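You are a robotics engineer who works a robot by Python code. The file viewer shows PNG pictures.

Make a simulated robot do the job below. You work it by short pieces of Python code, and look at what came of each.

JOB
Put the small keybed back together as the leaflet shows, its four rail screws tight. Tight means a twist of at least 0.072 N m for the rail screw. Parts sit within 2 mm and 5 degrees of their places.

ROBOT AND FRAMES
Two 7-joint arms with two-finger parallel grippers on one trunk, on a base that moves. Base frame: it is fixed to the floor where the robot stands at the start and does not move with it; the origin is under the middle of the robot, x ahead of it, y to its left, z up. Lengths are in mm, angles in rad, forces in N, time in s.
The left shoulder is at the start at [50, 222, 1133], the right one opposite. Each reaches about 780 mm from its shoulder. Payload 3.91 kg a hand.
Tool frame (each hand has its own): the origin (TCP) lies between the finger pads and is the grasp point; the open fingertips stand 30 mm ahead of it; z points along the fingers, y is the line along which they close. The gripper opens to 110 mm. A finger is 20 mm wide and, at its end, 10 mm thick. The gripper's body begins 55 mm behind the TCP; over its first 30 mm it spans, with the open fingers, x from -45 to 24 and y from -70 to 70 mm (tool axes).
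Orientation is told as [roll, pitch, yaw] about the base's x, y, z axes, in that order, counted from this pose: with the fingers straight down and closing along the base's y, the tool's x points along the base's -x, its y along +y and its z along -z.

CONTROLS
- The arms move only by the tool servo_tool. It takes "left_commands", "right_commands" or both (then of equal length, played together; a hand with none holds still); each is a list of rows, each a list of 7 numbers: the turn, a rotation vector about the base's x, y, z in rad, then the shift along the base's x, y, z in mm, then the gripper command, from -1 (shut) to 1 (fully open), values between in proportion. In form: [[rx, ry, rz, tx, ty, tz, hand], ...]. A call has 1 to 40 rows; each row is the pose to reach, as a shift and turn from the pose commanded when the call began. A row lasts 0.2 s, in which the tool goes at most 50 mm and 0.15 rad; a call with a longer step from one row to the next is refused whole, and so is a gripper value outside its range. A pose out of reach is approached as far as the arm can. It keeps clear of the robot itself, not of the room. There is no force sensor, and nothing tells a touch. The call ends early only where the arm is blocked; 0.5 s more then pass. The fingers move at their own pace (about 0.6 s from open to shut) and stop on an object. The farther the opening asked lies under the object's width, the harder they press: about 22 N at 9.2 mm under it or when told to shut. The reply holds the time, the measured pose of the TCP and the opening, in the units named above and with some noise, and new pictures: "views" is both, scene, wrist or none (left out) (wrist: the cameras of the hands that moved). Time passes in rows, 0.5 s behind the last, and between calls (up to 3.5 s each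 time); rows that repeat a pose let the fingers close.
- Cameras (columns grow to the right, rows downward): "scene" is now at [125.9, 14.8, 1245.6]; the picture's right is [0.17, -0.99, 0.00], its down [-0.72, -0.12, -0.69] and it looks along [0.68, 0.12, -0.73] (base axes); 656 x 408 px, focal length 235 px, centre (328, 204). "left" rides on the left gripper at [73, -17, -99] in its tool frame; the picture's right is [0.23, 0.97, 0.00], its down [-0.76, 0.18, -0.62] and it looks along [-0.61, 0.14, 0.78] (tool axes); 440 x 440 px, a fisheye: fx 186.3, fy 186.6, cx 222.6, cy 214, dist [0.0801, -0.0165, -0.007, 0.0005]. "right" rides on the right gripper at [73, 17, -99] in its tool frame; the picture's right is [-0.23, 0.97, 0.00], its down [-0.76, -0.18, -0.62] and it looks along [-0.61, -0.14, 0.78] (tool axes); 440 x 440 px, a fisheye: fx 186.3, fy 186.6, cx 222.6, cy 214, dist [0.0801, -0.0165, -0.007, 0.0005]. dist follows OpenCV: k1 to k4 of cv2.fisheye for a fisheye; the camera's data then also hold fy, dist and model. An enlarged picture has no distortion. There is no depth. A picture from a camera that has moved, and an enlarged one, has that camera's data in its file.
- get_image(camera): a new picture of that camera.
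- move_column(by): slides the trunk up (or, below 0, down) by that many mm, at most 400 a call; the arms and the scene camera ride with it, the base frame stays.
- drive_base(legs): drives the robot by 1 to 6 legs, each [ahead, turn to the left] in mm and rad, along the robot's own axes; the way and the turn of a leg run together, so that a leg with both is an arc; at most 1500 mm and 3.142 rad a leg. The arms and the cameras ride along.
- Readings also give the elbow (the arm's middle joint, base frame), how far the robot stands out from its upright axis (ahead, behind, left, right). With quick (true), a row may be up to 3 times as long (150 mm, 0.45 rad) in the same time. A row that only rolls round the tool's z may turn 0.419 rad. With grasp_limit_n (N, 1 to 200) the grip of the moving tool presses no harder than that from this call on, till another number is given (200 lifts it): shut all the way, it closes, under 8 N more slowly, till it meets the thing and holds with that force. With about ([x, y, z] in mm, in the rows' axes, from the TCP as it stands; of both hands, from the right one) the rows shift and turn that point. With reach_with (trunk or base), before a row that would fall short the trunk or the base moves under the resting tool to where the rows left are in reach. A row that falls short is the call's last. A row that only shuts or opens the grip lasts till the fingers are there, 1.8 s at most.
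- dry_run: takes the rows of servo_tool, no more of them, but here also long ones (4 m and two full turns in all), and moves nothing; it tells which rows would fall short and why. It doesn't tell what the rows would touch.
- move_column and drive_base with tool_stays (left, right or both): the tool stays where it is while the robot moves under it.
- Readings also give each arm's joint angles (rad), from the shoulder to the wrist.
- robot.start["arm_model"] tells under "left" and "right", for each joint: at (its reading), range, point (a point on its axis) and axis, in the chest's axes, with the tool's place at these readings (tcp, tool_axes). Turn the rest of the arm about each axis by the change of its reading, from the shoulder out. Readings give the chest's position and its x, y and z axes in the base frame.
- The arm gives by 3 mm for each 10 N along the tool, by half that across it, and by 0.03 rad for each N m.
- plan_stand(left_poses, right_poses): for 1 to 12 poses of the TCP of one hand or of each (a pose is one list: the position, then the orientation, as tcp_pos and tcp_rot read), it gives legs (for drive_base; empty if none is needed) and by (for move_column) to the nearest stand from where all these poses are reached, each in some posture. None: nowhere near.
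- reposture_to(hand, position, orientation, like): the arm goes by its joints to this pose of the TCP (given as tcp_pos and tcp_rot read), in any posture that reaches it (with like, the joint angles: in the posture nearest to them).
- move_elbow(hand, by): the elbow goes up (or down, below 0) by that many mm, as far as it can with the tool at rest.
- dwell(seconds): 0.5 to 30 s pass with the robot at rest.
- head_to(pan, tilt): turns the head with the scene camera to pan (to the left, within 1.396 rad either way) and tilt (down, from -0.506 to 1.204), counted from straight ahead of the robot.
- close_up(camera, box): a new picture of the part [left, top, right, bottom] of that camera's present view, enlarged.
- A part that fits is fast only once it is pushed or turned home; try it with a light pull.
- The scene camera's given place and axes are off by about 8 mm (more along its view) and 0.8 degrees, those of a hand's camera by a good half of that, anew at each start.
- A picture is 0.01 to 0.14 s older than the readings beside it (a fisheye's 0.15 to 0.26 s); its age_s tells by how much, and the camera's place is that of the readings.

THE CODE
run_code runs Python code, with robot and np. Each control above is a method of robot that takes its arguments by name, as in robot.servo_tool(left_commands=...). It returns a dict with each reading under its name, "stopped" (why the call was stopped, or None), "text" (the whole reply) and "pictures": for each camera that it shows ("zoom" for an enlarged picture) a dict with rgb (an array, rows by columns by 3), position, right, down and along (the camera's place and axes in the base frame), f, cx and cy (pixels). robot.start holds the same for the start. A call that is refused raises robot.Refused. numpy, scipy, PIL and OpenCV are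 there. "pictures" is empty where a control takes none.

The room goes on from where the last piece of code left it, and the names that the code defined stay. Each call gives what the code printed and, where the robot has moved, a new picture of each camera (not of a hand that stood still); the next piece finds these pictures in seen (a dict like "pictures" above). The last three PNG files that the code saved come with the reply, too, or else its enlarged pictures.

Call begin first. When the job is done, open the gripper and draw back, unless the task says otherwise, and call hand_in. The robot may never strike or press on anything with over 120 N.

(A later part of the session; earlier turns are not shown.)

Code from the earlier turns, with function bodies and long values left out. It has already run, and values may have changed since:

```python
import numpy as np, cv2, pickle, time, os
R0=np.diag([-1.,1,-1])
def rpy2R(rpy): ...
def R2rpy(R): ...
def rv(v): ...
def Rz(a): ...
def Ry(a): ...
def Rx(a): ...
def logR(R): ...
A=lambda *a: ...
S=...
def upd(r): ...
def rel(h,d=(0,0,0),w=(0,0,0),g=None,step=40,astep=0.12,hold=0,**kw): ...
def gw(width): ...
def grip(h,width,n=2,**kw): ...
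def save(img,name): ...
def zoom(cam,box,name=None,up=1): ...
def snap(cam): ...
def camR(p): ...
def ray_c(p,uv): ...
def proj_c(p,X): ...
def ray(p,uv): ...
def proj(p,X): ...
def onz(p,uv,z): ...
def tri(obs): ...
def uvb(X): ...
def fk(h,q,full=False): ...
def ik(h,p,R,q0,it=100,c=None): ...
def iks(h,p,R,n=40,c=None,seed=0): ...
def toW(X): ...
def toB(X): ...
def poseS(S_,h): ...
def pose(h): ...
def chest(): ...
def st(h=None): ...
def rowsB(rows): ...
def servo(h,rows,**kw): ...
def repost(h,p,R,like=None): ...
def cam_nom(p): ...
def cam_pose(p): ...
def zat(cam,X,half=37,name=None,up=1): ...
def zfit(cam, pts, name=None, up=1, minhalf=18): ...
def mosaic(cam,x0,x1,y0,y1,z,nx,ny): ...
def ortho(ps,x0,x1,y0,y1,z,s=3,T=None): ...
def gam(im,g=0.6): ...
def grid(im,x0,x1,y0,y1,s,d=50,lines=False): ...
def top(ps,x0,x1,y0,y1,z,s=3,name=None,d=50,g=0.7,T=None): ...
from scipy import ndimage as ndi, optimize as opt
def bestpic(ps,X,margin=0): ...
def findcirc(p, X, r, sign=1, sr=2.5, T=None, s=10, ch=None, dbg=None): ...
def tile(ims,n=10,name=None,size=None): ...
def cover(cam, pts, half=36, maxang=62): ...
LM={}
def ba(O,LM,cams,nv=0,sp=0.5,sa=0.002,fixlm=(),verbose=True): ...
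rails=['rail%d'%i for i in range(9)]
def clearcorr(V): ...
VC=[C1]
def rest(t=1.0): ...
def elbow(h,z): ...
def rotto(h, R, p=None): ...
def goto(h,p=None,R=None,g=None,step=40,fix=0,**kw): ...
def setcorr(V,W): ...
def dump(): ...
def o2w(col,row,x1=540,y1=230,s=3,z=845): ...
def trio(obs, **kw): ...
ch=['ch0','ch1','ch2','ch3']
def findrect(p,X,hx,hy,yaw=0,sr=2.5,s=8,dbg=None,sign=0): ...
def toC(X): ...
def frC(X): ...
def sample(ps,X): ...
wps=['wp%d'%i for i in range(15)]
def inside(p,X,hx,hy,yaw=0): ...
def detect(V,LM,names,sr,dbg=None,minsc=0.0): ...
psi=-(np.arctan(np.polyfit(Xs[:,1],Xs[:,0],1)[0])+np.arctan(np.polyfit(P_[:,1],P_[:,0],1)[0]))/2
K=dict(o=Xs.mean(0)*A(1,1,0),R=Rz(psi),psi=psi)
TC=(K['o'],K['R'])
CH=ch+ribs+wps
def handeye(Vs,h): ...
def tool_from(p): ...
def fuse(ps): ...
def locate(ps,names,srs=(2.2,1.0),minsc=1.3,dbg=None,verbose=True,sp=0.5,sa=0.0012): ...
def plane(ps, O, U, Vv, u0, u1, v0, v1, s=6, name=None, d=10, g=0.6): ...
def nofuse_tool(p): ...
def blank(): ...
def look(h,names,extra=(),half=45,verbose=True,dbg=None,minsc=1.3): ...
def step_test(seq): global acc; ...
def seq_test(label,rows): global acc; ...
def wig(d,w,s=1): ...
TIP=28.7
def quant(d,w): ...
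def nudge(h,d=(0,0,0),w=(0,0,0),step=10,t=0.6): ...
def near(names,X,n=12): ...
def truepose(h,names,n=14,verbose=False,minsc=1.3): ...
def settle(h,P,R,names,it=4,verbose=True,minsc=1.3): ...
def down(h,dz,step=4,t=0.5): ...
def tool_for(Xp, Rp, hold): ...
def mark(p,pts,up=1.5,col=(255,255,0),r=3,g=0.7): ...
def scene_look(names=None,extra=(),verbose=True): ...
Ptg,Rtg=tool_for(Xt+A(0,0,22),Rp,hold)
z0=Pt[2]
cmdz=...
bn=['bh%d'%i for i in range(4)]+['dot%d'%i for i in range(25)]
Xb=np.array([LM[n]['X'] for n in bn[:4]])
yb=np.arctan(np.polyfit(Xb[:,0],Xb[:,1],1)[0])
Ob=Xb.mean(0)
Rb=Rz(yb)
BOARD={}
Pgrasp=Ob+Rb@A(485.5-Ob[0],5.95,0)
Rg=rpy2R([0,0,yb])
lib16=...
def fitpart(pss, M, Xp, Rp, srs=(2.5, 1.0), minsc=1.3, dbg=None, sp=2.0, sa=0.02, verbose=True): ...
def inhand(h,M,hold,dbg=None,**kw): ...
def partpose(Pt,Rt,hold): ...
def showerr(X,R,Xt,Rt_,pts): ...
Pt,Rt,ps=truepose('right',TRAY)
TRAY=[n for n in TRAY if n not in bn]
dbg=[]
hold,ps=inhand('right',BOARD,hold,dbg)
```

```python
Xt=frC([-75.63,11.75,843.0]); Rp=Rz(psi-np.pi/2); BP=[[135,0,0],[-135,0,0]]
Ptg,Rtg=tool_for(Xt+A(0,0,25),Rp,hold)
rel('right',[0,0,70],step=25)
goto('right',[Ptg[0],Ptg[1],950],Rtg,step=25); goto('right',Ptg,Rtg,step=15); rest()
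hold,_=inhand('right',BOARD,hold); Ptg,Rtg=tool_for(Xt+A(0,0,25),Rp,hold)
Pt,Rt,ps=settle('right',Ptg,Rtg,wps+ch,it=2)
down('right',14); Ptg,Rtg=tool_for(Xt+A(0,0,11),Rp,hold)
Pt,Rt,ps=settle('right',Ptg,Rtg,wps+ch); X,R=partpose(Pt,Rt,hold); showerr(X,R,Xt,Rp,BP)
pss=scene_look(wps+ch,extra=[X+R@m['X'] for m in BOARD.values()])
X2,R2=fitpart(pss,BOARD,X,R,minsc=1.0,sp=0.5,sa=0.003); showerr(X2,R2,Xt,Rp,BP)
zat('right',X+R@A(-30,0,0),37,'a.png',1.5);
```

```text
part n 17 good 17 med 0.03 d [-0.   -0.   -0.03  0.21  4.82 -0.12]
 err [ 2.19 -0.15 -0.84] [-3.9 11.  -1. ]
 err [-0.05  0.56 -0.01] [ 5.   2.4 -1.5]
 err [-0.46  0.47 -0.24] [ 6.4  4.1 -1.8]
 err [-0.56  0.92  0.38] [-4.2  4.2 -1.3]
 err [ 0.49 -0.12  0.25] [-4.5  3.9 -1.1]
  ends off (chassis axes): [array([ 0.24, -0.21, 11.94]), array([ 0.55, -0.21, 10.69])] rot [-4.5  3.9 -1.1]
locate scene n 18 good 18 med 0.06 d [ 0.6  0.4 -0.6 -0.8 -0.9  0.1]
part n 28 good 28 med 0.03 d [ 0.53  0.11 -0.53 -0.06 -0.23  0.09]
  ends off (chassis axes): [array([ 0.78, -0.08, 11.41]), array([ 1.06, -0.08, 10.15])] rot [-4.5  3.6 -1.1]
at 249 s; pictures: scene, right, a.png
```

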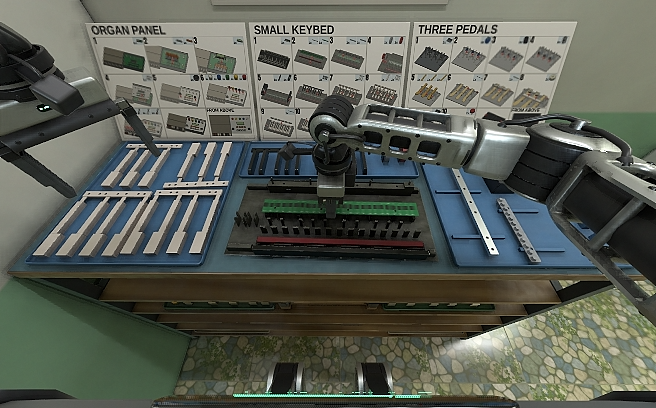

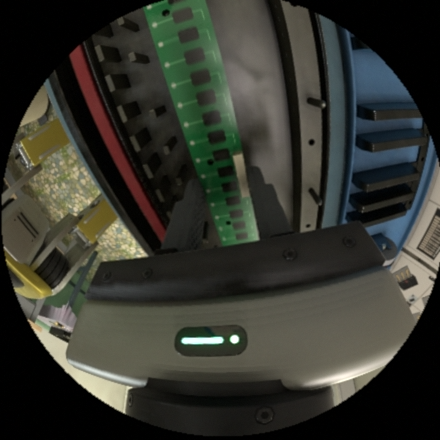

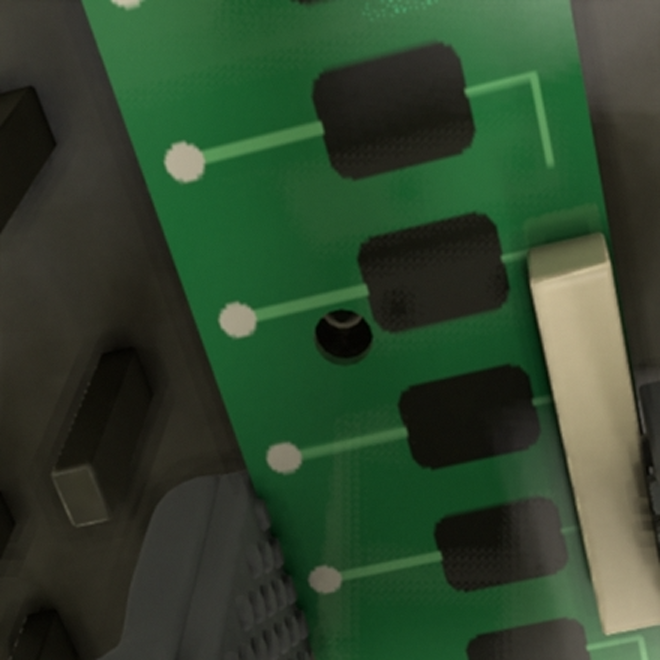

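```python
nudge('right',[-1,0.1,0])
Pt,Rt,ps=truepose('right',wps+ch); X,R=partpose(Pt,Rt,hold); showerr(X,R,Xt,Rp,BP)
down('right',7,step=1.5)
hold,ps1=inhand('right',BOARD,hold); Pt,Rt,ps=truepose('right',wps+ch); X,R=partpose(Pt,Rt,hold); showerr(X,R,Xt,Rp,BP)
zat('right',X+R@A(-30,0,0),37,'a.png',1.2);
```

```text
ends off (chassis axes): [array([-0.84, -0.26, 11.68]), array([-0.48, -0.27, 10.57])] rot [-4.   3.4 -1.3]
part n 17 good 17 med 0.03 d [  0.01   0.01   0.11   0.07 -10.49  -0.3 ]
  ends off (chassis axes): [array([-0.67, -0.27,  5.08]), array([-0.41, -0.27,  4.09])] rot [-3.9 -6.6 -0.9]
at 252 s; pictures: scene, right, a.png
```

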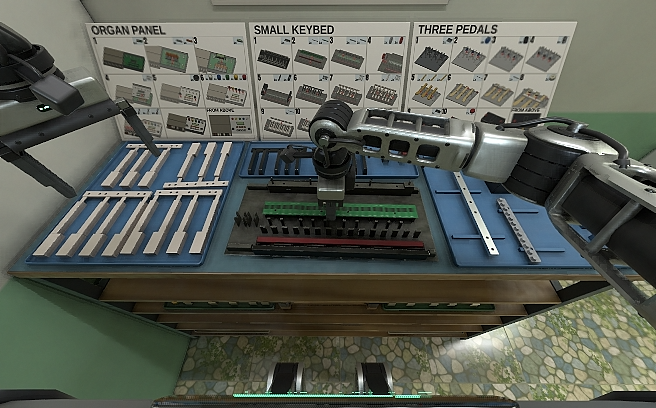

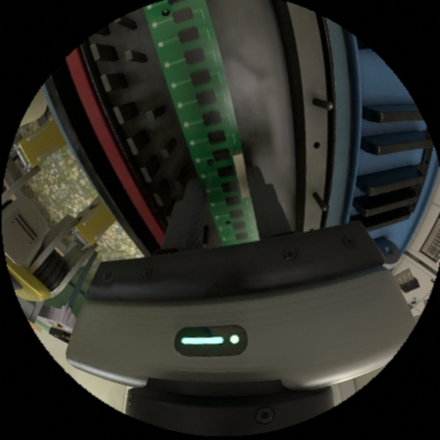

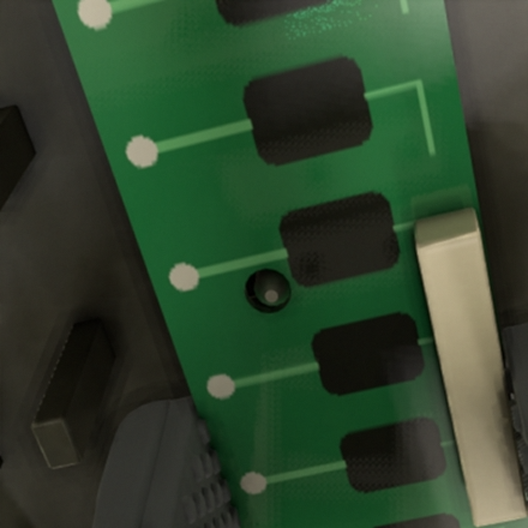

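```python
down('right',4,step=1.5)
hold,ps1=inhand('right',BOARD,hold); Pt,Rt,ps=truepose('right',wps+ch); X,R=partpose(Pt,Rt,hold); showerr(X,R,Xt,Rp,BP)
grip('right',40,n=3); rest(); 
rel('right',[0,0,20],step=5); rel('right',[0,0,40],step=20); rest()
ex=[Xt+Rp@m['X'] for m in BOARD.values()]
pss=scene_look(wps+ch,extra=ex); ps=look('right',wps[2:12]+ch,extra=ex[1:3]+ex[10:24])
X2,R2=fitpart([pss,ps],BOARD,Xt,Rp,minsc=1.0); showerr(X2,R2,Xt,Rp,BP)
top(pss,-100,-40,-180,180,843,3.6,'a.png',d=20,T=TC);
```

```text
part n 16 good 16 med 0.03 d [-0.02 -0.01 -0.17  0.67 15.18 -0.19]
  ends off (chassis axes): [array([-0.85, -0.24,  0.87]), array([-0.28, -0.24,  0.09])] rot [-2.6  8.4 -2.1]
locate scene n 19 good 19 med 0.07 d [ 0.6  0.5 -0.6 -1.1 -0.7  0. ]
locate right n 11 good 11 med 0.05 d [ 1.  -0.2  0.2 -0.3 -0.4 -0.6]
part n 47 good 45 med 0.09 d [-0.39 -0.06 -0.06 -0.42 12.44 -1.01]
  ends off (chassis axes): [array([-0.52, -0.07,  0.05]), array([-0.25, -0.07, -0.18])] rot [-0.4 12.4 -1. ]
at 258 s; pictures: scene, right, a.png
```

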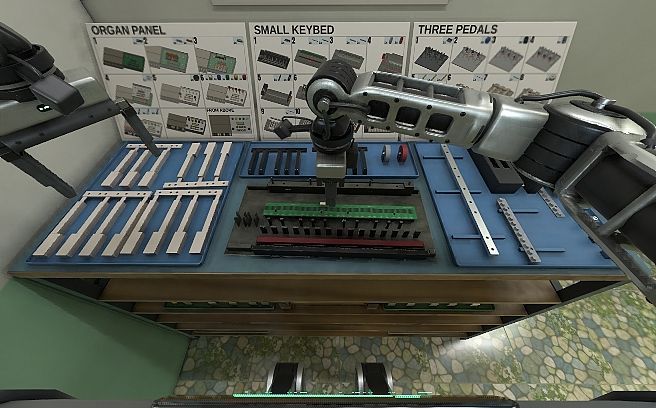

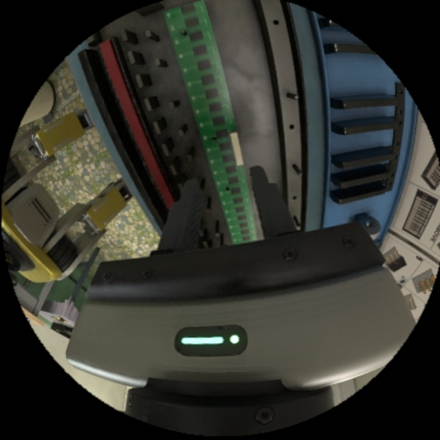

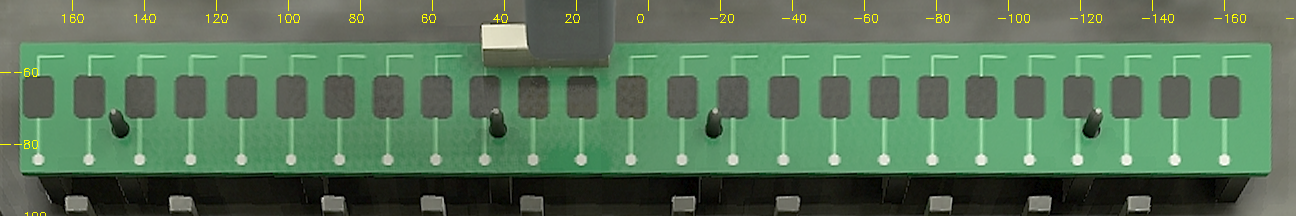

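```python
X2[2]=842.97; R2=Rz(np.arctan2(R2[1,0],R2[0,0])); Xboard,Rboard=X2,R2
for n,m in BOARD.items(): LM[n]['X']=X2+R2@m['X']
DOTS=['dot%d'%i for i in range(25)]; CH=ch+wps+DOTS; dump()
rel('right',[0,0,60]); VT=[]
for p_,rpy in [([470,-440,940],[0,0,-0.3]),([450,-500,930],[0,0,-1.3]),([520,-490,950],[0,-0.1,-0.5]),([400,-440,930],[0,0,-1.6])]:
    goto('right',p_,rpy2R(rpy),g=1); rest(); st('right')
    ps=cover('right',[LM[n]['X'] for n in TRAY],45)+mosaic('right',305,480,-435,-395,838,3,1)+mosaic('right',415,610,-560,-480,830,3,1); locate(ps,TRAY); VT.append(ps); print(cam_pose(ps[0])[0].round(1))
tile([top(ps,410,480,-435,-395,836.2,8,d=10,g=0.9) for ps in VT],4,'a.png')
tile([top(ps,420,520,-565,-500,829,5,d=10,g=0.9) for ps in VT],4,'b.png');
```

```text
right [ 469.7 -439.2  941.1] [ 0.007  0.006 -0.303] w 109.9 q [ 1.34  1.14 -1.36  1.38 -1.66  1.56 -2.61] elb [ 186. -484. 1135.]
locate right n 7 good 5 med 0.28 d [ 1.   0.2 -0.4 -0.9 -0.4  0.5]
[ 407.3 -404.3 1042.1]
right [ 451.6 -501.5  929.4] [-0.007 -0.001 -1.296] w 109.9 q [ 1.29  1.23 -1.33  1.29 -1.66  1.53 -1.79] elb [ 162. -497. 1137.]
locate right n 0 good 0 med None d [0. 0. 0. 0. 0. 0.]
[ 447.4 -427.1 1031.8]
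right [ 520.2 -488.5  951.6] [-0.001 -0.107 -0.504] w 109.9 q [ 1.38  1.04 -1.35  1.09 -1.74  1.48 -2.6 ] elb [ 213. -470. 1142.]
locate right n 7 good 6 med 0.06 d [ 0.6  0.1 -0.4 -0.1 -2.8  0.8]
[ 455.1 -435.8 1043.6]
right [ 399.7 -440.5  928. ] [ 0.007  0.002 -1.599] w 109.9 q [ 1.22  1.39 -1.33  1.71 -1.65  1.47 -1.22] elb [ 118. -508. 1147.]
locate right n 8 good 8 med 0.1 d [-0.4  0.1 -0.  -0.3 -2.2 -0.8]
[ 415.6 -368.8 1030.2]
at 272 s; pictures: scene, right, a.png, b.png
```

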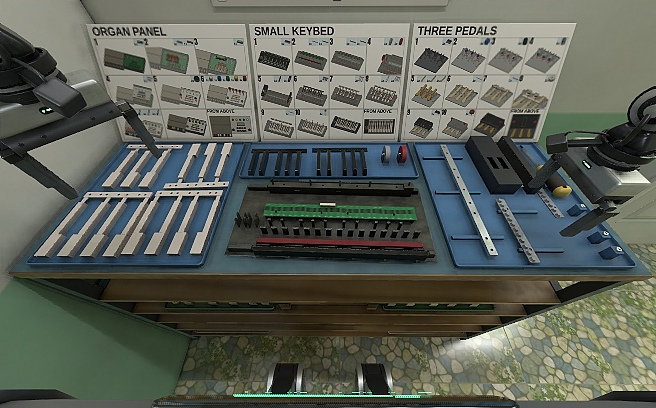

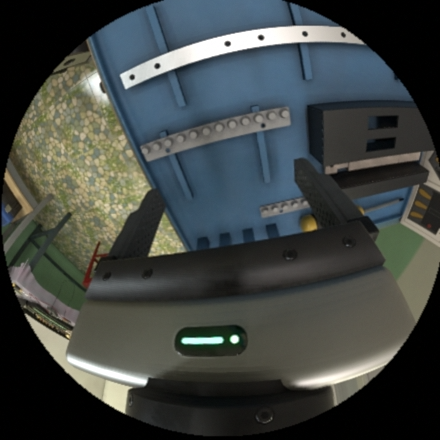

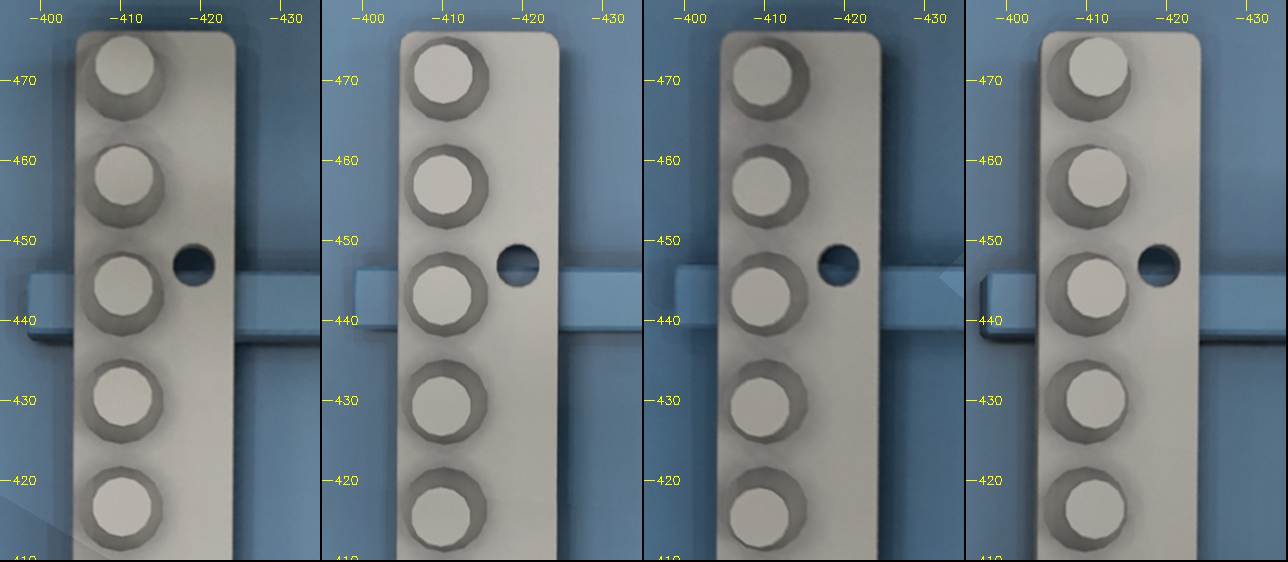

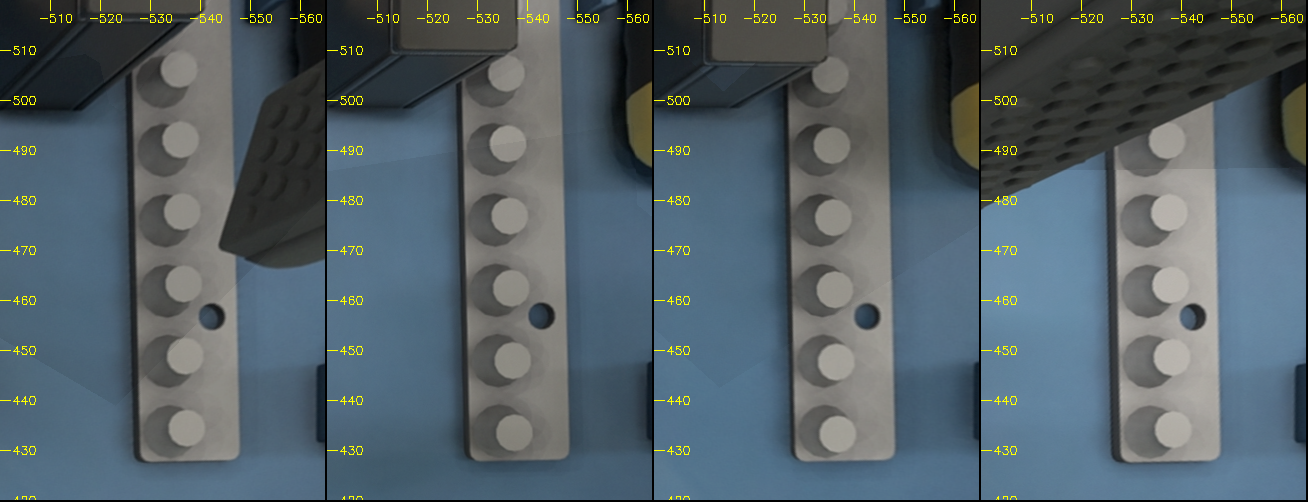

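```python
for k in range(12): LM['da%d'%k]=dict(X=A(470.3-13.75*k,-410.3+0.1*k,841.5),r=3.6,sign=-1)
LM['sh0']['r']=LM['sh1']['r']=2.6
da=['da%d'%k for k in range(12)]
O=detect(VT,LM,da+['sh0','sh1'],2,None,0.8)+detect(VT,LM,rails,1.5,None,1.3); e,W=ba(O,LM,[],nv=4,sp=0.6,sa=0.0015,fixlm=rails); setcorr(VT,W)
h0,h1=LM['sh0']['X'],LM['sh1']['X']; Oa=(h0+h1)/2; ya=np.arctan2(*(h0-h1)[1::-1]); Ra=Rz(ya); print(Oa,ya,np.linalg.norm(h0-h1))
print(np.array([(LM[n]['X']-Oa)@Ra for n in da]).round(2).T,[round(o[4],1) for o in O[:14]])
```

```text
n 67 median 0.027 p90 0.14 per view [0.04, 0.02, 0.05, 0.03]
[ 394.365 -418.981  835.407] -0.006228743833068342 105.06510783881542
[[ 75.81  62.35  48.88  35.42  21.94   8.45  -5.03 -18.84 -32.94 -47.15 -61.33 -75.56]
 [  9.     9.01   9.01   9.01   8.99   8.99   9.01   9.02   9.03   9.02   9.01   9.01]
 [  5.8    5.67   5.67   5.66   5.43   5.47   5.4    5.46   5.57   5.49   5.46   5.41]] [1.4, 1.4, 1.5, 1.6, 1.6, 1.5, 1.5, 1.5, 1.5, 1.2, 1.2, 1.4, 2.1, 1.7]
at 272 s; pictures: none, as the robot has not moved
```

```python
SA={n:dict(X=(LM[n]['X']-Oa)@Ra*A(1,1,0)+A(0,0,5.3),r=3.6,sign=-1) for n in da}
SA.update({n:dict(X=A(x,0,0),r=2.6,sign=1) for n,x in(('sh0',52.5),('sh1',-52.5))}); Oa[2]=835.7
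TRAY=rails+da+['sh0','sh1']
Pgrasp=Oa+Ra@A(0,4.8,0); Rg=rpy2R([0,0,ya])
goto('right',[Pgrasp[0],Pgrasp[1],920],Rg,g=gw(28)); goto('right',[Pgrasp[0],Pgrasp[1],875],Rg,step=20); rest()
Pt,Rt,ps=settle('right',[Pgrasp[0],Pgrasp[1],875],Rg,TRAY,it=3,minsc=1.0)
down('right',Pt[2]-(832.9+TIP),step=3)
Pt,Rt,ps=truepose('right',TRAY,minsc=1.0); print(Pt,R2rpy(Rt))
grip('right',0,n=2,grasp_limit_n=15); rest(); st('right')
hold=(Rt.T@(Oa-Pt),Rt.T@Ra); TRAY=rails
rel('right',[0,0,20],step=6); rest()
dbg=[]; hold,ps=inhand('right',SA,hold,dbg,minsc=1.0); print(hold[0],logR(R0@hold[1])*1e3)
zat('right',pose('right')[0]-A(20,0,28),60,'a.png',1.2);
```

```text
err [0.12 0.19 0.61] [-3.7 -0.1 -0.2]
 err [ 0.01  0.03 -0.41] [-3.3  0.3 -0.4]
[ 394.717 -414.277  861.19 ] [-0.004  0.001 -0.007]
right [ 395.3 -414.1  862.1] [-0.001  0.008 -0.007] w 19.0 q [ 1.14  1.32 -1.44  1.72 -1.72  1.31 -2.72] elb [ 133. -506. 1128.]
part n 9 good 9 med 0.07 d [-0.06 -0.48  0.09  4.43 -7.61  0.51]
[ 0.34  -5.073 25.418] [ 8.841 -8.953  1.066]
at 284 s; pictures: scene, right, a.png
```

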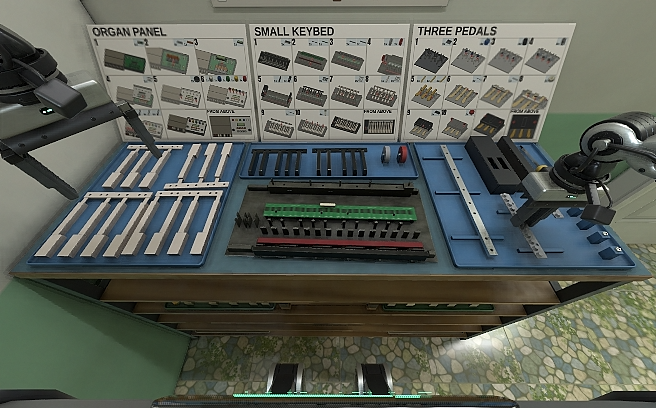

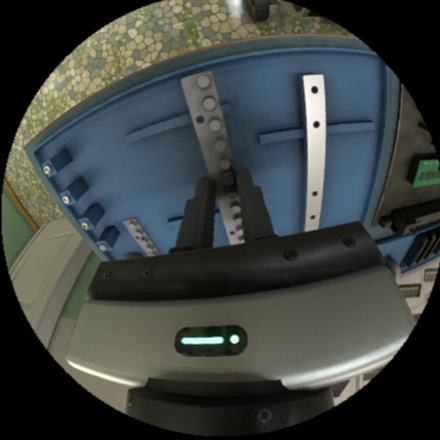

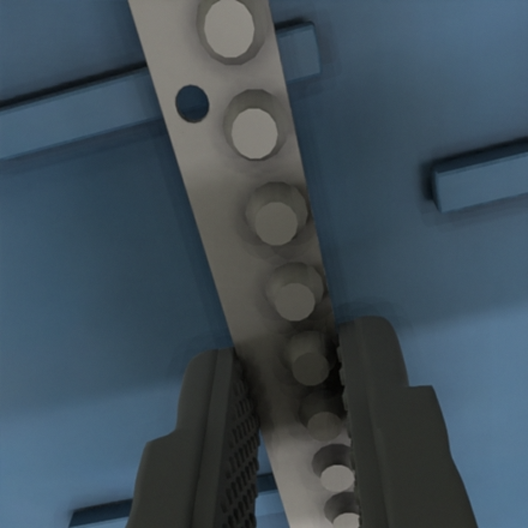

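```python
lib17=r'''
def carry(h,Ptg,Rtg,zc=950,step=25):
    p=pose(h)[0]
    if p[2]<zc-3: rel(h,[0,0,zc-p[2]],step=step)
    goto(h,[Ptg[0],Ptg[1],max(zc,Ptg[2])],Rtg,step=step)
    if Ptg[2]<zc: goto(h,Ptg,Rtg,step=15)
    rest()
def report(h,hold,Xt,Rp,pts,names,minsc=1.3):
    Pt,Rt,ps=truepose(h,names,minsc=minsc); X,R=partpose(Pt,Rt,hold); showerr(X,R,Xt,Rp,pts); return X,R,ps
'''
open('/workdir/lib17.py','w').write(lib17); exec(lib17)
Xt=frC([-75.63,94.25,845.5]); Rp=Rz(psi-np.pi/2); SP=[[52.5,0,0],[-52.5,0,0]]
Ptg,Rtg=tool_for(Xt+A(0,0,25),Rp,hold); carry('right',Ptg,Rtg)
hold,_=inhand('right',SA,hold,minsc=1.0,sa=0.005); print(hold[0],logR(R0@hold[1])*1e3); Ptg,Rtg=tool_for(Xt+A(0,0,25),Rp,hold)
Pt,Rt,ps=settle('right',Ptg,Rtg,CH,it=1)
down('right',15); Ptg,Rtg=tool_for(Xt+A(0,0,10),Rp,hold)
Pt,Rt,ps=settle('right',Ptg,Rtg,CH); X,R=partpose(Pt,Rt,hold); showerr(X,R,Xt,Rp,SP)
pss=scene_look(CH,extra=[X+R@m['X'] for m in SA.values()])
X2,R2=fitpart(pss,SA,X,R,minsc=0.8,sp=0.5,sa=0.003); showerr(X2,R2,Xt,Rp,SP)
zat('right',X+R@A(-52,0,0),37,'a.png',1.2);
```

```text
part n 10 good 10 med 0.04 d [ 0.02  0.02  0.04  0.44 -1.09  0.21]
[ 0.358 -5.058 25.375] [ 9.915 -8.473  1.29 ]
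 err [1.34 0.43 0.14] [5.1 4.5 0.2]
few landmarks 3 3
 err [1.2  0.5  0.37] [ 3.8 -5.8  0.6]
 err [ 1.04 -0.45  0.35] [ 4.7 -3.8  0.5]
 err [-0.62  0.2   0.38] [-10.1  -4.8   1. ]
 err [0.93 0.08 0.57] [-0.3  5.   0.4]
 err [-0.5  -0.01  0.29] [-2.7  3.   1.2]
  ends off (chassis axes): [array([-0.51, -0.1 , 10.45]), array([-0.64, -0.1 , 10.16])] rot [-2.7  3.   1.2]
locate scene n 42 good 41 med 0.07 d [ 0.9  0.1  0.2 -0.3  0.5  0.1]
part n 11 good 11 med 0.06 d [ 0.33  0.24 -0.13  0.17 -0.14 -3.59]
  ends off (chassis axes): [array([-0.38,  0.15, 10.31]), array([-0.13,  0.15, 10.03])] rot [-2.5  2.8 -2.3]
at 298 s; pictures: scene, right, a.png
```

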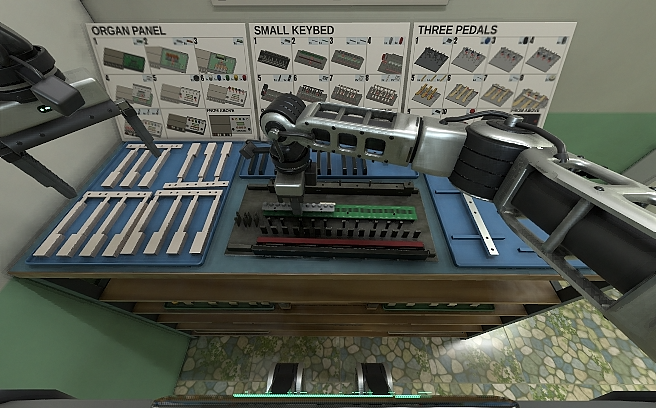

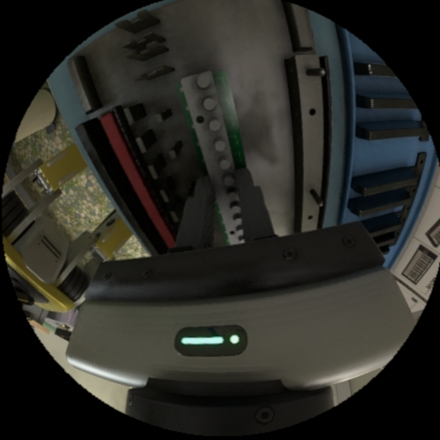

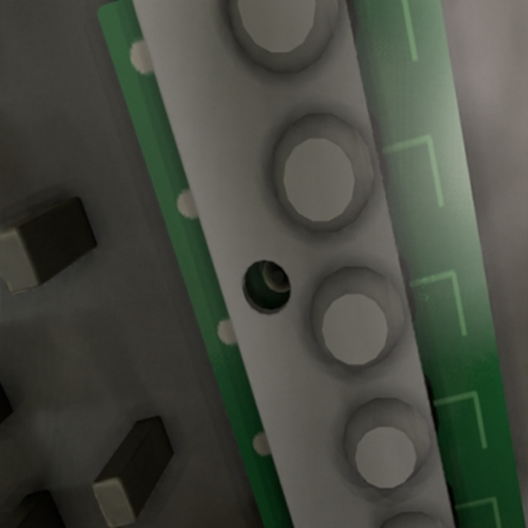

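```python
down('right',9,step=1.5)
hold,_=inhand('right',SA,hold,minsc=1.0,sa=0.005); X,R,ps=report('right',hold,Xt,Rp,SP,wps+ch)
grip('right',25,n=3); rest(); rel('right',[0,0,20],step=5); rel('right',[0,0,30],step=20); rest()
ex=[Xt+Rp@m['X'] for m in SA.values()]
pss=scene_look(CH,extra=ex); ps=look('right',wps[:8]+ch,extra=ex)
X2,R2=fitpart([pss,ps],SA,Xt,Rp,minsc=0.8); showerr(X2,R2,Xt,Rp,SP)
top(pss,-100,-40,0,190,845.5,6.5,'a.png',d=20,T=TC);
```

```text
part n 12 good 12 med 0.02 d [-0.03 -0.08 -0.11 -1.25  0.41  0.3 ]
  ends off (chassis axes): [array([-0.41,  0.01,  0.98]), array([-0.52,  0.01,  0.71])] rot [-2.4  3.9  1. ]
locate scene n 40 good 31 med 0.09 d [13.8 -0.4  9.7  1.2 32.3 -0.3]
locate right n 7 good 7 med 0.09 d [ 0.8  0.  -0.   0.2 -0.2  0.5]
part n 28 good 19 med 0.21 d [-0.65  0.13 -0.58 -7.58 -6.68  2.04]
  ends off (chassis axes): [array([-0.55,  0.11, -0.2 ]), array([-0.76,  0.11, -0.97])] rot [-7.6 -6.7  2. ]
at 305 s; pictures: scene, right, a.png
```

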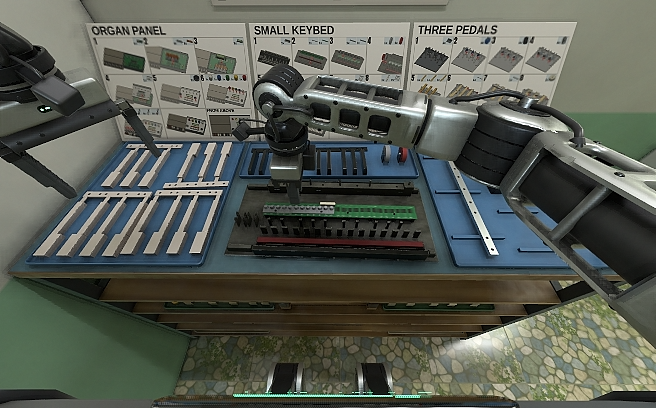

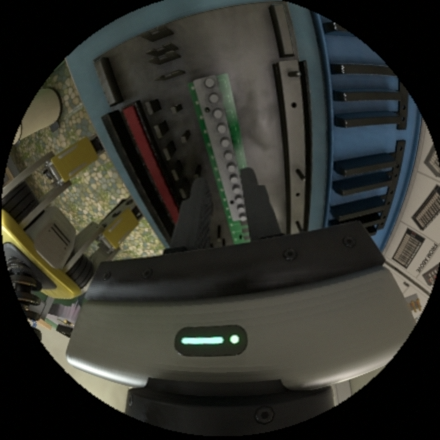

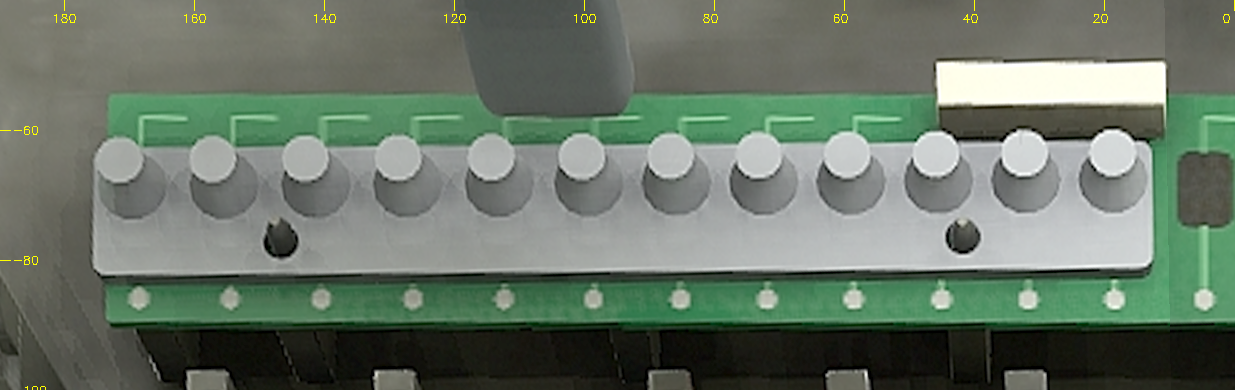

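```python
lib18=r'''
def irls(er,x,x0,sig,scale):
    w=np.ones(len(er(x)))
    for c in (1.0,0.5,0.25,0.2):
        e=np.linalg.norm(er(x),axis=1); 
        if c<1: w=1/np.sqrt(1+(e/c)**2)**1.5
        else: w=1/np.sqrt(1+(e/max(1.0,2*np.median(e)))**2)
        x=opt.least_squares(lambda x:np.r_[(er(x)*w[:,None]).ravel()/0.12,(x-x0)/sig],x,x_scale=scale).x
    return x
def locate(ps,names,srs=(2.2,1.0),minsc=1.3,dbg=None,verbose=True,sp=0.6,sa=0.0015):
    fuse(ps); c0=ps[0].get('corr',np.zeros(6)).copy()
    for q in ps: q.pop('corr',None)
    o0,Rn=cam_pose(ps[0])
    for q in ps: q['corr']=c0
    x=c0.copy(); e=np.zeros(0); O=[]
    for sr in srs:
        O=detect([ps],LM,names,sr,dbg if sr==srs[-1] else None,minsc)
        if not O: break
        X=np.array([LM[o[1]]['X'] for o in O]); dc=np.array([ray_c(o[2],o[3]) for o in O])@Rn.T
        def er(x):
            d=dc@rv(x[3:]).T; e=X-o0-x[:3]; return e-d*(e*d).sum(1)[:,None]
        x=irls(er,x,c0,A(sp,sp,sp,sa,sa,sa),A(1,1,1,.003,.003,.003))
        for q in ps: q['corr']=x
        e=np.linalg.norm(er(x),axis=1)
    if verbose: print('locate',ps[0]['cam'],'n',len(e),'good',int((e<0.3).sum()),'med',np.median(e).round(2) if len(e) else None,'d',((x-c0)*A(1,1,1,1e3,1e3,1e3)).round(1))
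    return O,e
def fitpart(pss,M,Xp,Rp,srs=(2.5,1.0),minsc=1.3,dbg=None,sp=2.0,sa=0.02,verbose=True):
    if isinstance(pss[0],dict): pss=[pss]
    x=np.zeros(6); Xp=np.asarray(Xp,float); e=np.zeros(0)
    for sr in srs:
        Rn=rv(x[3:])@Rp; yaw=np.arctan2(Rn[1,0],Rn[0,0])
        L={n:dict(m,X=Xp+x[:3]+Rn@m['X'],yaw=yaw) for n,m in M.items()}
        O=detect(pss,L,list(L),sr,dbg if sr==srs[-1] else None,minsc)
        if not O: print('nothing found'); break
        Xm=np.array([M[o[1]]['X'] for o in O])@Rp.T; rr=[ray(o[2],o[3]) for o in O]; o0=np.array([q[0] for q in rr]); d=np.array([q[1] for q in rr])
        def er(x):
            e=Xp+x[:3]+Xm@rv(x[3:]).T-o0; return e-d*(e*d).sum(1)[:,None]
        x=irls(er,x,np.zeros(6),np.r_[np.ones(3)*sp,np.ones(3)*sa],A(1,1,1,.01,.01,.01))
        e=np.linalg.norm(er(x),axis=1)
    if verbose: print('part n',len(e),'good',int((e<0.3).sum()),'med',np.median(e).round(2) if len(e) else None,'d',(x*A(1,1,1,1e3,1e3,1e3)).round(2))
    return Xp+x[:3],rv(x[3:])@Rp
'''
open('/workdir/lib18.py','w').write(lib18); exec(lib18)
locate(pss,CH,minsc=1.0,sp=0.8,sa=0.002); locate(ps,wps[:8]+ch)
X2,R2=fitpart([pss,ps],SA,Xt,Rp,minsc=0.8,sa=0.01); showerr(X2,R2,Xt,Rp,SP)
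# strip B: same dome pattern plus a 13th
SB={('db%d'%k):dict(SA['da%d'%k]) for k in range(12)}; SB['db12']=dict(X=A(89.7,9.0,5.3),r=3.6,sign=-1); SB['sh0']=SA['sh0']; SB['sh1']=SA['sh1']
Rb_=Rz(0.021); Ob_=A(456.6,-542.4,828.6)+Rb_@A(52.5,0,0)
carry('right',A(505,-540,925),rpy2R([0,-0.1,-0.35]),zc=980); st('right')
psb=mosaic('right',415,610,-565,-505,830,4,1); fuse(psb); print(cam_pose(psb[0])[0])
dbg=[];Ob2,Rb2=fitpart(psb,SB,Ob_,Rb_,minsc=0.8,dbg=dbg,sa=A(0.003,0.003,0.02)); print(Ob2,logR(Rb2))
dbg=[];Ob3,Rb3=fitpart(VT,SB,Ob_,Rb_,minsc=0.8,dbg=dbg,sa=A(0.003,0.003,0.02)); print(Ob3,logR(Rb3))
top(psb,415,610,-600,-480,828.6,4.5,'a.png',d=10,g=0.8);
```

```text
locate scene n 44 good 25 med 0.09 d [-0.3  0.   0.5  0.2  0.7 -0.4]
locate right n 7 good 7 med 0.08 d [ 0.7  0.  -0.   0.2 -0.5  0.6]
part n 28 good 12 med 0.31 d [-0.37  0.09 -0.52 -0.79 -0.74  6.73]
  ends off (chassis axes): [array([-0.02,  0.08, -0.48]), array([-0.73,  0.08, -0.56])] rot [-0.8 -0.7  6.7]
right [ 506.2 -540.2  924.6] [-0.007 -0.096 -0.35 ] w 25.2 q [ 1.3   1.06 -1.3   0.94 -1.72  1.42 -2.93] elb [ 207. -476. 1130.]
[ 434.84  -498.179 1018.334]
part n 9 good 9 med 0.03 d [ 0.41 -2.02 -0.68  0.19 -0.35  0.98]
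[ 509.494 -543.322  827.92 ] [ 0.    -0.     0.022]
part n 29 good 29 med 0.1 d [ 0.25 -0.83 -0.77  0.96  3.14 -1.05]
[ 509.336 -542.126  827.835] [0.001 0.003 0.02 ]
at 314 s; pictures: scene, right, a.png
```

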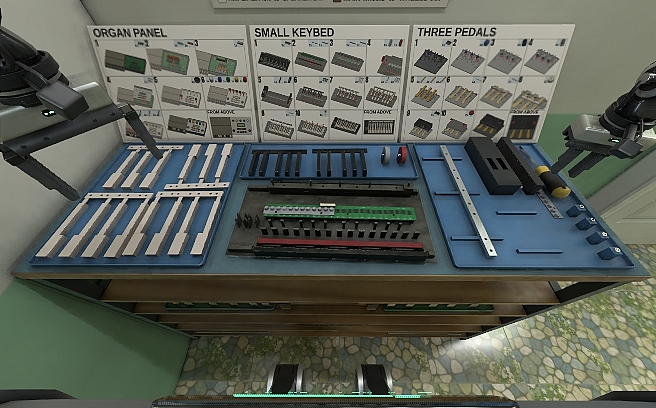

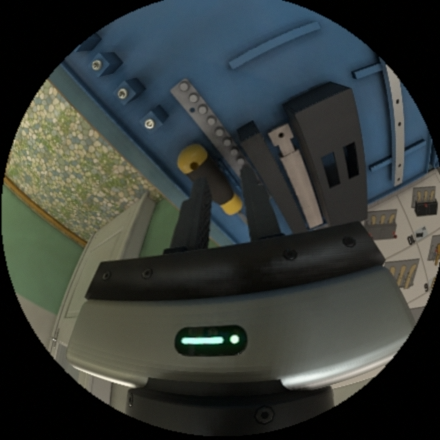

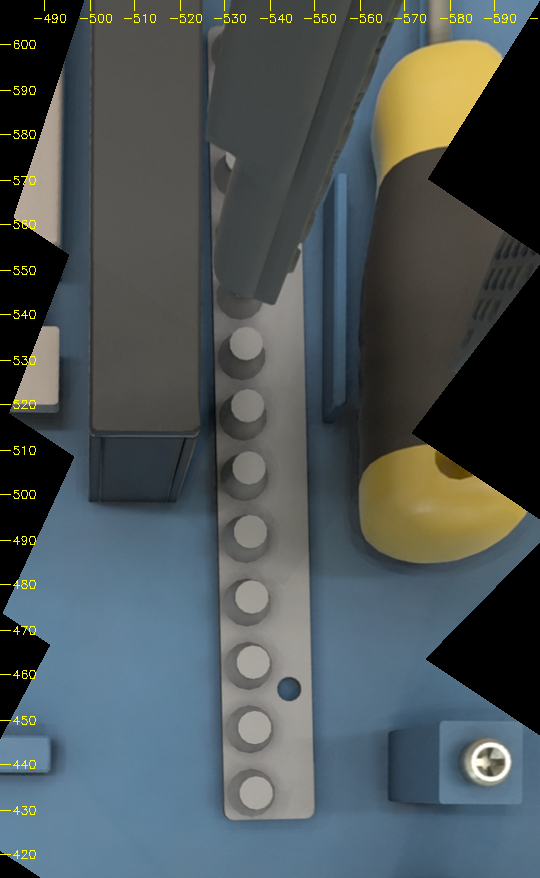

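```python
lib19=r'''
def path_ik(h,poses,q0=None,show=True):
    q=np.array(S[h+'_joint angles'] if q0 is None else q0,float); c=chest(); P,R=fk(h,q); P=c[1]@P+c[0]; R=c[1]@R
    for item in poses:
        p,Rn=item[:2]; w=logR(Rn@R.T); a=np.linalg.norm(w)
        if a>1.2 and abs(w@R[:,2])/a>0.8:
            ax=c[1]@fk(h,q,True)[3][6]; w2=w*(a-2*np.pi)/a
            if abs(q[6]+w2@ax)<abs(q[6]+w@ax): w=w2
        for t in np.linspace(0,1,21)[1:]: q,e,el=ik(h,P+(np.array(p)-P)*t,rv(w*t)@R,q,30)
        P,R=np.array(p,float),Rn
        if show: print(np.round(p),q.round(2),'err',round(e,4),'elb',el.round())
    return q
'''
open('/workdir/lib19.py','w').write(lib19); exec(lib19)
Ob_=(Ob2+Ob3)/2; Rb_=Rz(0.021)
Pgrasp=Ob_+Rb_@A(-39,4.8,0); Rg=rpy2R([0,0,0.021-np.pi])
path_ik('right',[([Pgrasp[0],Pgrasp[1],930],Rg),([Pgrasp[0],Pgrasp[1],854],Rg),([Pgrasp[0],Pgrasp[1],950],Rg),(frC([-71,-31,950]),rpy2R([0,0,psi+np.pi/2])),(frC([-71,-31,872]),rpy2R([0,0,psi+np.pi/2]))]);
```

```text
[ 470. -539.  930.] [ 1.24  1.13 -1.22  1.04 -1.72  1.55 -0.14] err 0.0007 elb [ 187. -485. 1130.]
[ 470. -539.  854.] [ 1.11  1.07 -1.25  0.94 -1.7   1.37 -0.18] err 0.0001 elb [ 195. -475. 1104.]
[ 470. -539.  950.] [ 1.28  1.14 -1.21  1.05 -1.72  1.59 -0.13] err 0.0001 elb [ 187. -487. 1136.]
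[434. -55. 950.] [ 1.25  0.37 -1.27  1.68 -1.85  1.78  2.83] err 0.0 elb [ 321. -315. 1086.]
[434. -55. 872.] [ 1.13  0.37 -1.35  1.62 -1.98  1.63  2.79] err 0.0001 elb [ 308. -315. 1053.]
at 314 s; pictures: none, as the robot has not moved
```

```python
lib20=r'''
def align(h,M,hold_now,hold_goal,it=3,mask=(1,1,1,1,1,1),**kw):
    # bring the resting part to hold_goal in tool axes, by the hand's own camera
    for i in range(it+1):
        hold_now,ps=inhand(h,M,hold_now,verbose=(i==0),**kw); Pt,Rt=pose(h)
        X,R=partpose(Pt,Rt,hold_now); Pg,Rg=tool_for(X,R,hold_goal)
        w=logR(Rg@Rt.T)*np.array(mask[3:]); Rg=rv(w)@Rt; Pg=X-Rg@hold_goal[0]; d=(Pg-Pt)*np.array(mask[:3])
        print(' err',(-d).round(2),(-w*1e3).round(1))
        dq,wq=quant(d,w)
        if i==it or not nudge(h,d,w): break
        P2,R2=Pt+dq,rv(wq)@Rt; hold_now=(R2.T@(X-P2),R2.T@R)
    return hold_now,ps
def holdof(h,X,R,P=None,Rt=None):
    if P is None: P,Rt=pose(h)
    return Rt.T@(np.asarray(X,float)-P),Rt.T@R
'''
open('/workdir/lib20.py','w').write(lib20); exec(lib20)
goto('right',[Pgrasp[0],Pgrasp[1],935],Rg,g=gw(26)); goto('right',[Pgrasp[0],Pgrasp[1],872],Rg,step=15); rest(); st('right')
goal=holdof('right',Ob_,Rb_,A(Pgrasp[0],Pgrasp[1],872),Rg)
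hold,ps=align('right',SB,holdof('right',Ob_,Rb_),goal,mask=(1,1,0,0,0,1),minsc=0.8,sa=A(0.003,0.003,0.02)); print(hold[0],logR(Rg.T@Rb_@hold[1].T)); st('right')
zat('right',Pgrasp,60,'a.png',1.2);
```

```text
right [ 469.9 -540.6  873.8] [ 0.001  0.001 -3.122] w 25.2 q [ 1.18  1.1  -1.3   0.97 -1.67  1.41 -0.16] elb [ 193. -477. 1112.]
part n 14 good 14 med 0.05 d [-1.18 -0.08  0.52  0.3  -2.48 -1.24]
 err [ 0.79 -1.85  0.  ] [-0.   0.  -0.2]
 err [0.76 0.03 0.  ] [-0.   0.  -0.2]
 err [-0.29  1.03  0.  ] [-0.   0.   0.2]
 err [-0.34 -0.12  0.  ] [-0.  0. -0.]
[39.339  4.688 44.427] [-0.002 -0.004  0.   ]
right [ 469.3 -537.8  872.7] [ 0.001  0.001 -3.122] w 25.2 q [ 1.18  1.1  -1.3   0.99 -1.67  1.4  -0.16] elb [ 193. -481. 1113.]
at 324 s; pictures: scene, right, a.png
```

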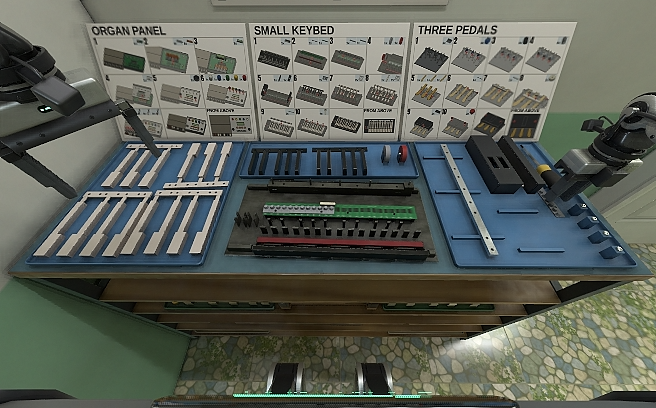

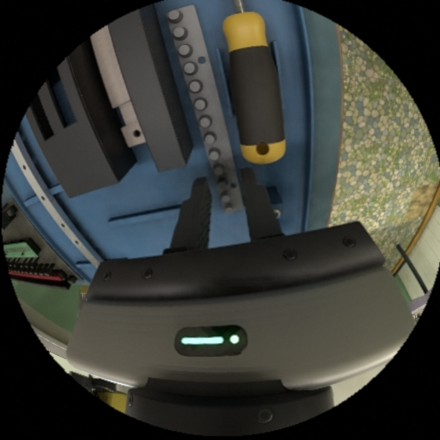

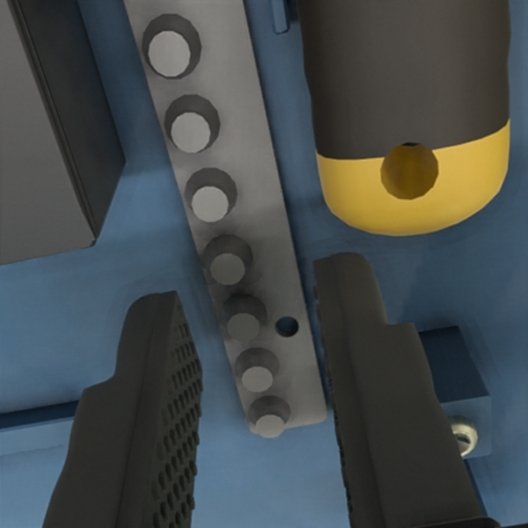

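```python
kwS=dict(minsc=0.8,sa=A(0.003,0.003,0.02))
down('right',17,step=3); hold=(hold[0]-A(0,0,17),hold[1]); hold,_=inhand('right',SB,hold,**kwS); print(hold[0])
for i in range(3):
    if hold[0][2]>26.9:
        down('right',1); hold,_=inhand('right',SB,hold,**kwS); print(hold[0])
grip('right',0,n=2,grasp_limit_n=20); rest(); st('right')
rel('right',[0,0,10],step=3); rest()
hold,ps=inhand('right',SB,hold,minsc=0.8,sa=A(0.005,0.02,0.02)); print(hold[0],logR(hold[1]@Rb_.T@Rg)*1e3)
zat('right',Pgrasp+A(30,0,10),70,'a.png',1.2);
```

```text
part n 14 good 14 med 0.03 d [-0.13 -0.43 -0.37  0.19 -0.03 -0.88]
[39.203  5.114 27.803]
part n 14 good 14 med 0.03 d [0.04 0.22 0.8  0.21 0.07 0.49]
[39.244  4.894 27.005]
part n 14 good 14 med 0.02 d [-0.05 -0.16  0.95  0.2   0.09 -0.18]
[39.191  5.053 26.058]
right [ 469.1 -539.   854.2] [ 0.001  0.001 -3.122] w 18.9 q [ 1.14  1.08 -1.31  0.96 -1.67  1.36 -0.17] elb [ 195. -475. 1103.]
part n 14 good 14 med 0.04 d [ 0.08  0.25  0.45 -0.68  3.97  0.19]
[39.277  4.807 25.605] [ 1.96  -0.45   0.367]
at 332 s; pictures: scene, right, a.png
```

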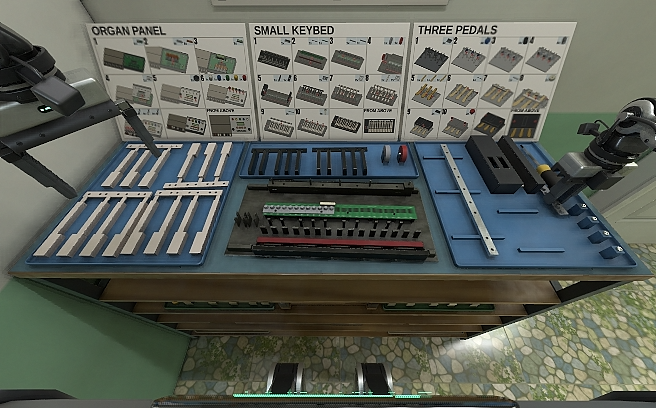

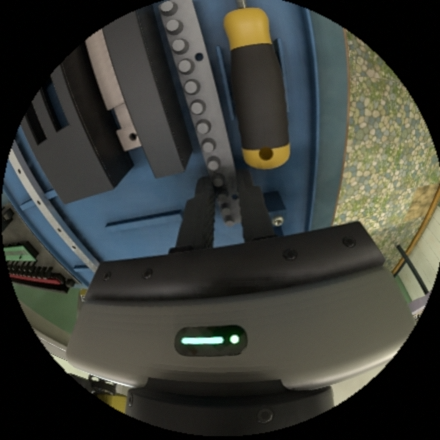

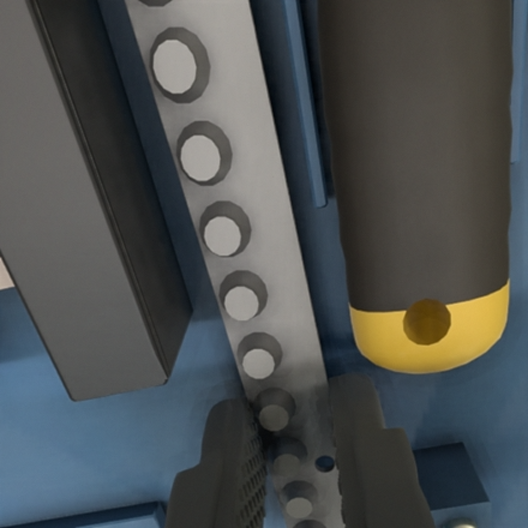

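```python
CH=ch+wps
Xt=frC([-75.63,-70.75,845.5]); Rp=Rz(psi-np.pi/2)
rel('right',[0,0,45],step=10)
Ptg,Rtg=tool_for(Xt+A(0,0,25),Rp,hold); carry('right',Ptg,Rtg); st('right')
hold,_=inhand('right',SB,hold,minsc=0.8,sa=0.005); print(hold[0]); Ptg,Rtg=tool_for(Xt+A(0,0,25),Rp,hold)
Pt,Rt,ps=settle('right',Ptg,Rtg,CH,it=1)
down('right',15); Ptg,Rtg=tool_for(Xt+A(0,0,10),Rp,hold)
Pt,Rt,ps=settle('right',Ptg,Rtg,CH); X,R=partpose(Pt,Rt,hold); showerr(X,R,Xt,Rp,SP)
pss=scene_look(CH,extra=[X+R@m['X'] for m in SB.values()])
X2,R2=fitpart(pss,SB,X,R,minsc=0.8,sp=0.5,sa=0.003); showerr(X2,R2,Xt,Rp,SP)
zat('right',X+R@A(52,0,0),37,'a.png',1.2);
```

```text
right [433.4 -56.2 897.7] [ 0.002 -0.003  1.53 ] w 18.9 q [ 1.21  0.39 -1.37  1.65 -1.89  1.65  2.82] elb [ 313. -319. 1071.]
part n 14 good 14 med 0.03 d [ 0.01 -0.02  0.01 -0.35 -0.12  0.33]
[39.298  4.795 25.594]
 err [0.24 0.07 0.93] [ 2.  -0.2 -5.7]
 err [ 0.75 -0.04 -0.73] [1.6 9.4 3.1]
 err [ 0.76  0.16 -1.26] [2.7 9.1 2.9]
 err [ 0.54  0.2  -0.13] [ 2.4 -0.8  2.9]
  ends off (chassis axes): [array([0.82, 0.27, 9.63]), array([0.51, 0.27, 9.89])] rot [ 2.4 -0.8  2.9]
locate scene n 18 good 18 med 0.08 d [ 0.6  0.1 -0.4 -0.6 -0.7  0.4]
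part n 13 good 13 med 0.03 d [ 0.44 -0.19 -0.41  2.03  0.1   0.85]
  ends off (chassis axes): [array([1.31, 0.1 , 9.12]), array([0.91, 0.1 , 9.59])] rot [ 4.5 -0.7  3.8]
at 345 s; pictures: scene, right, a.png
```

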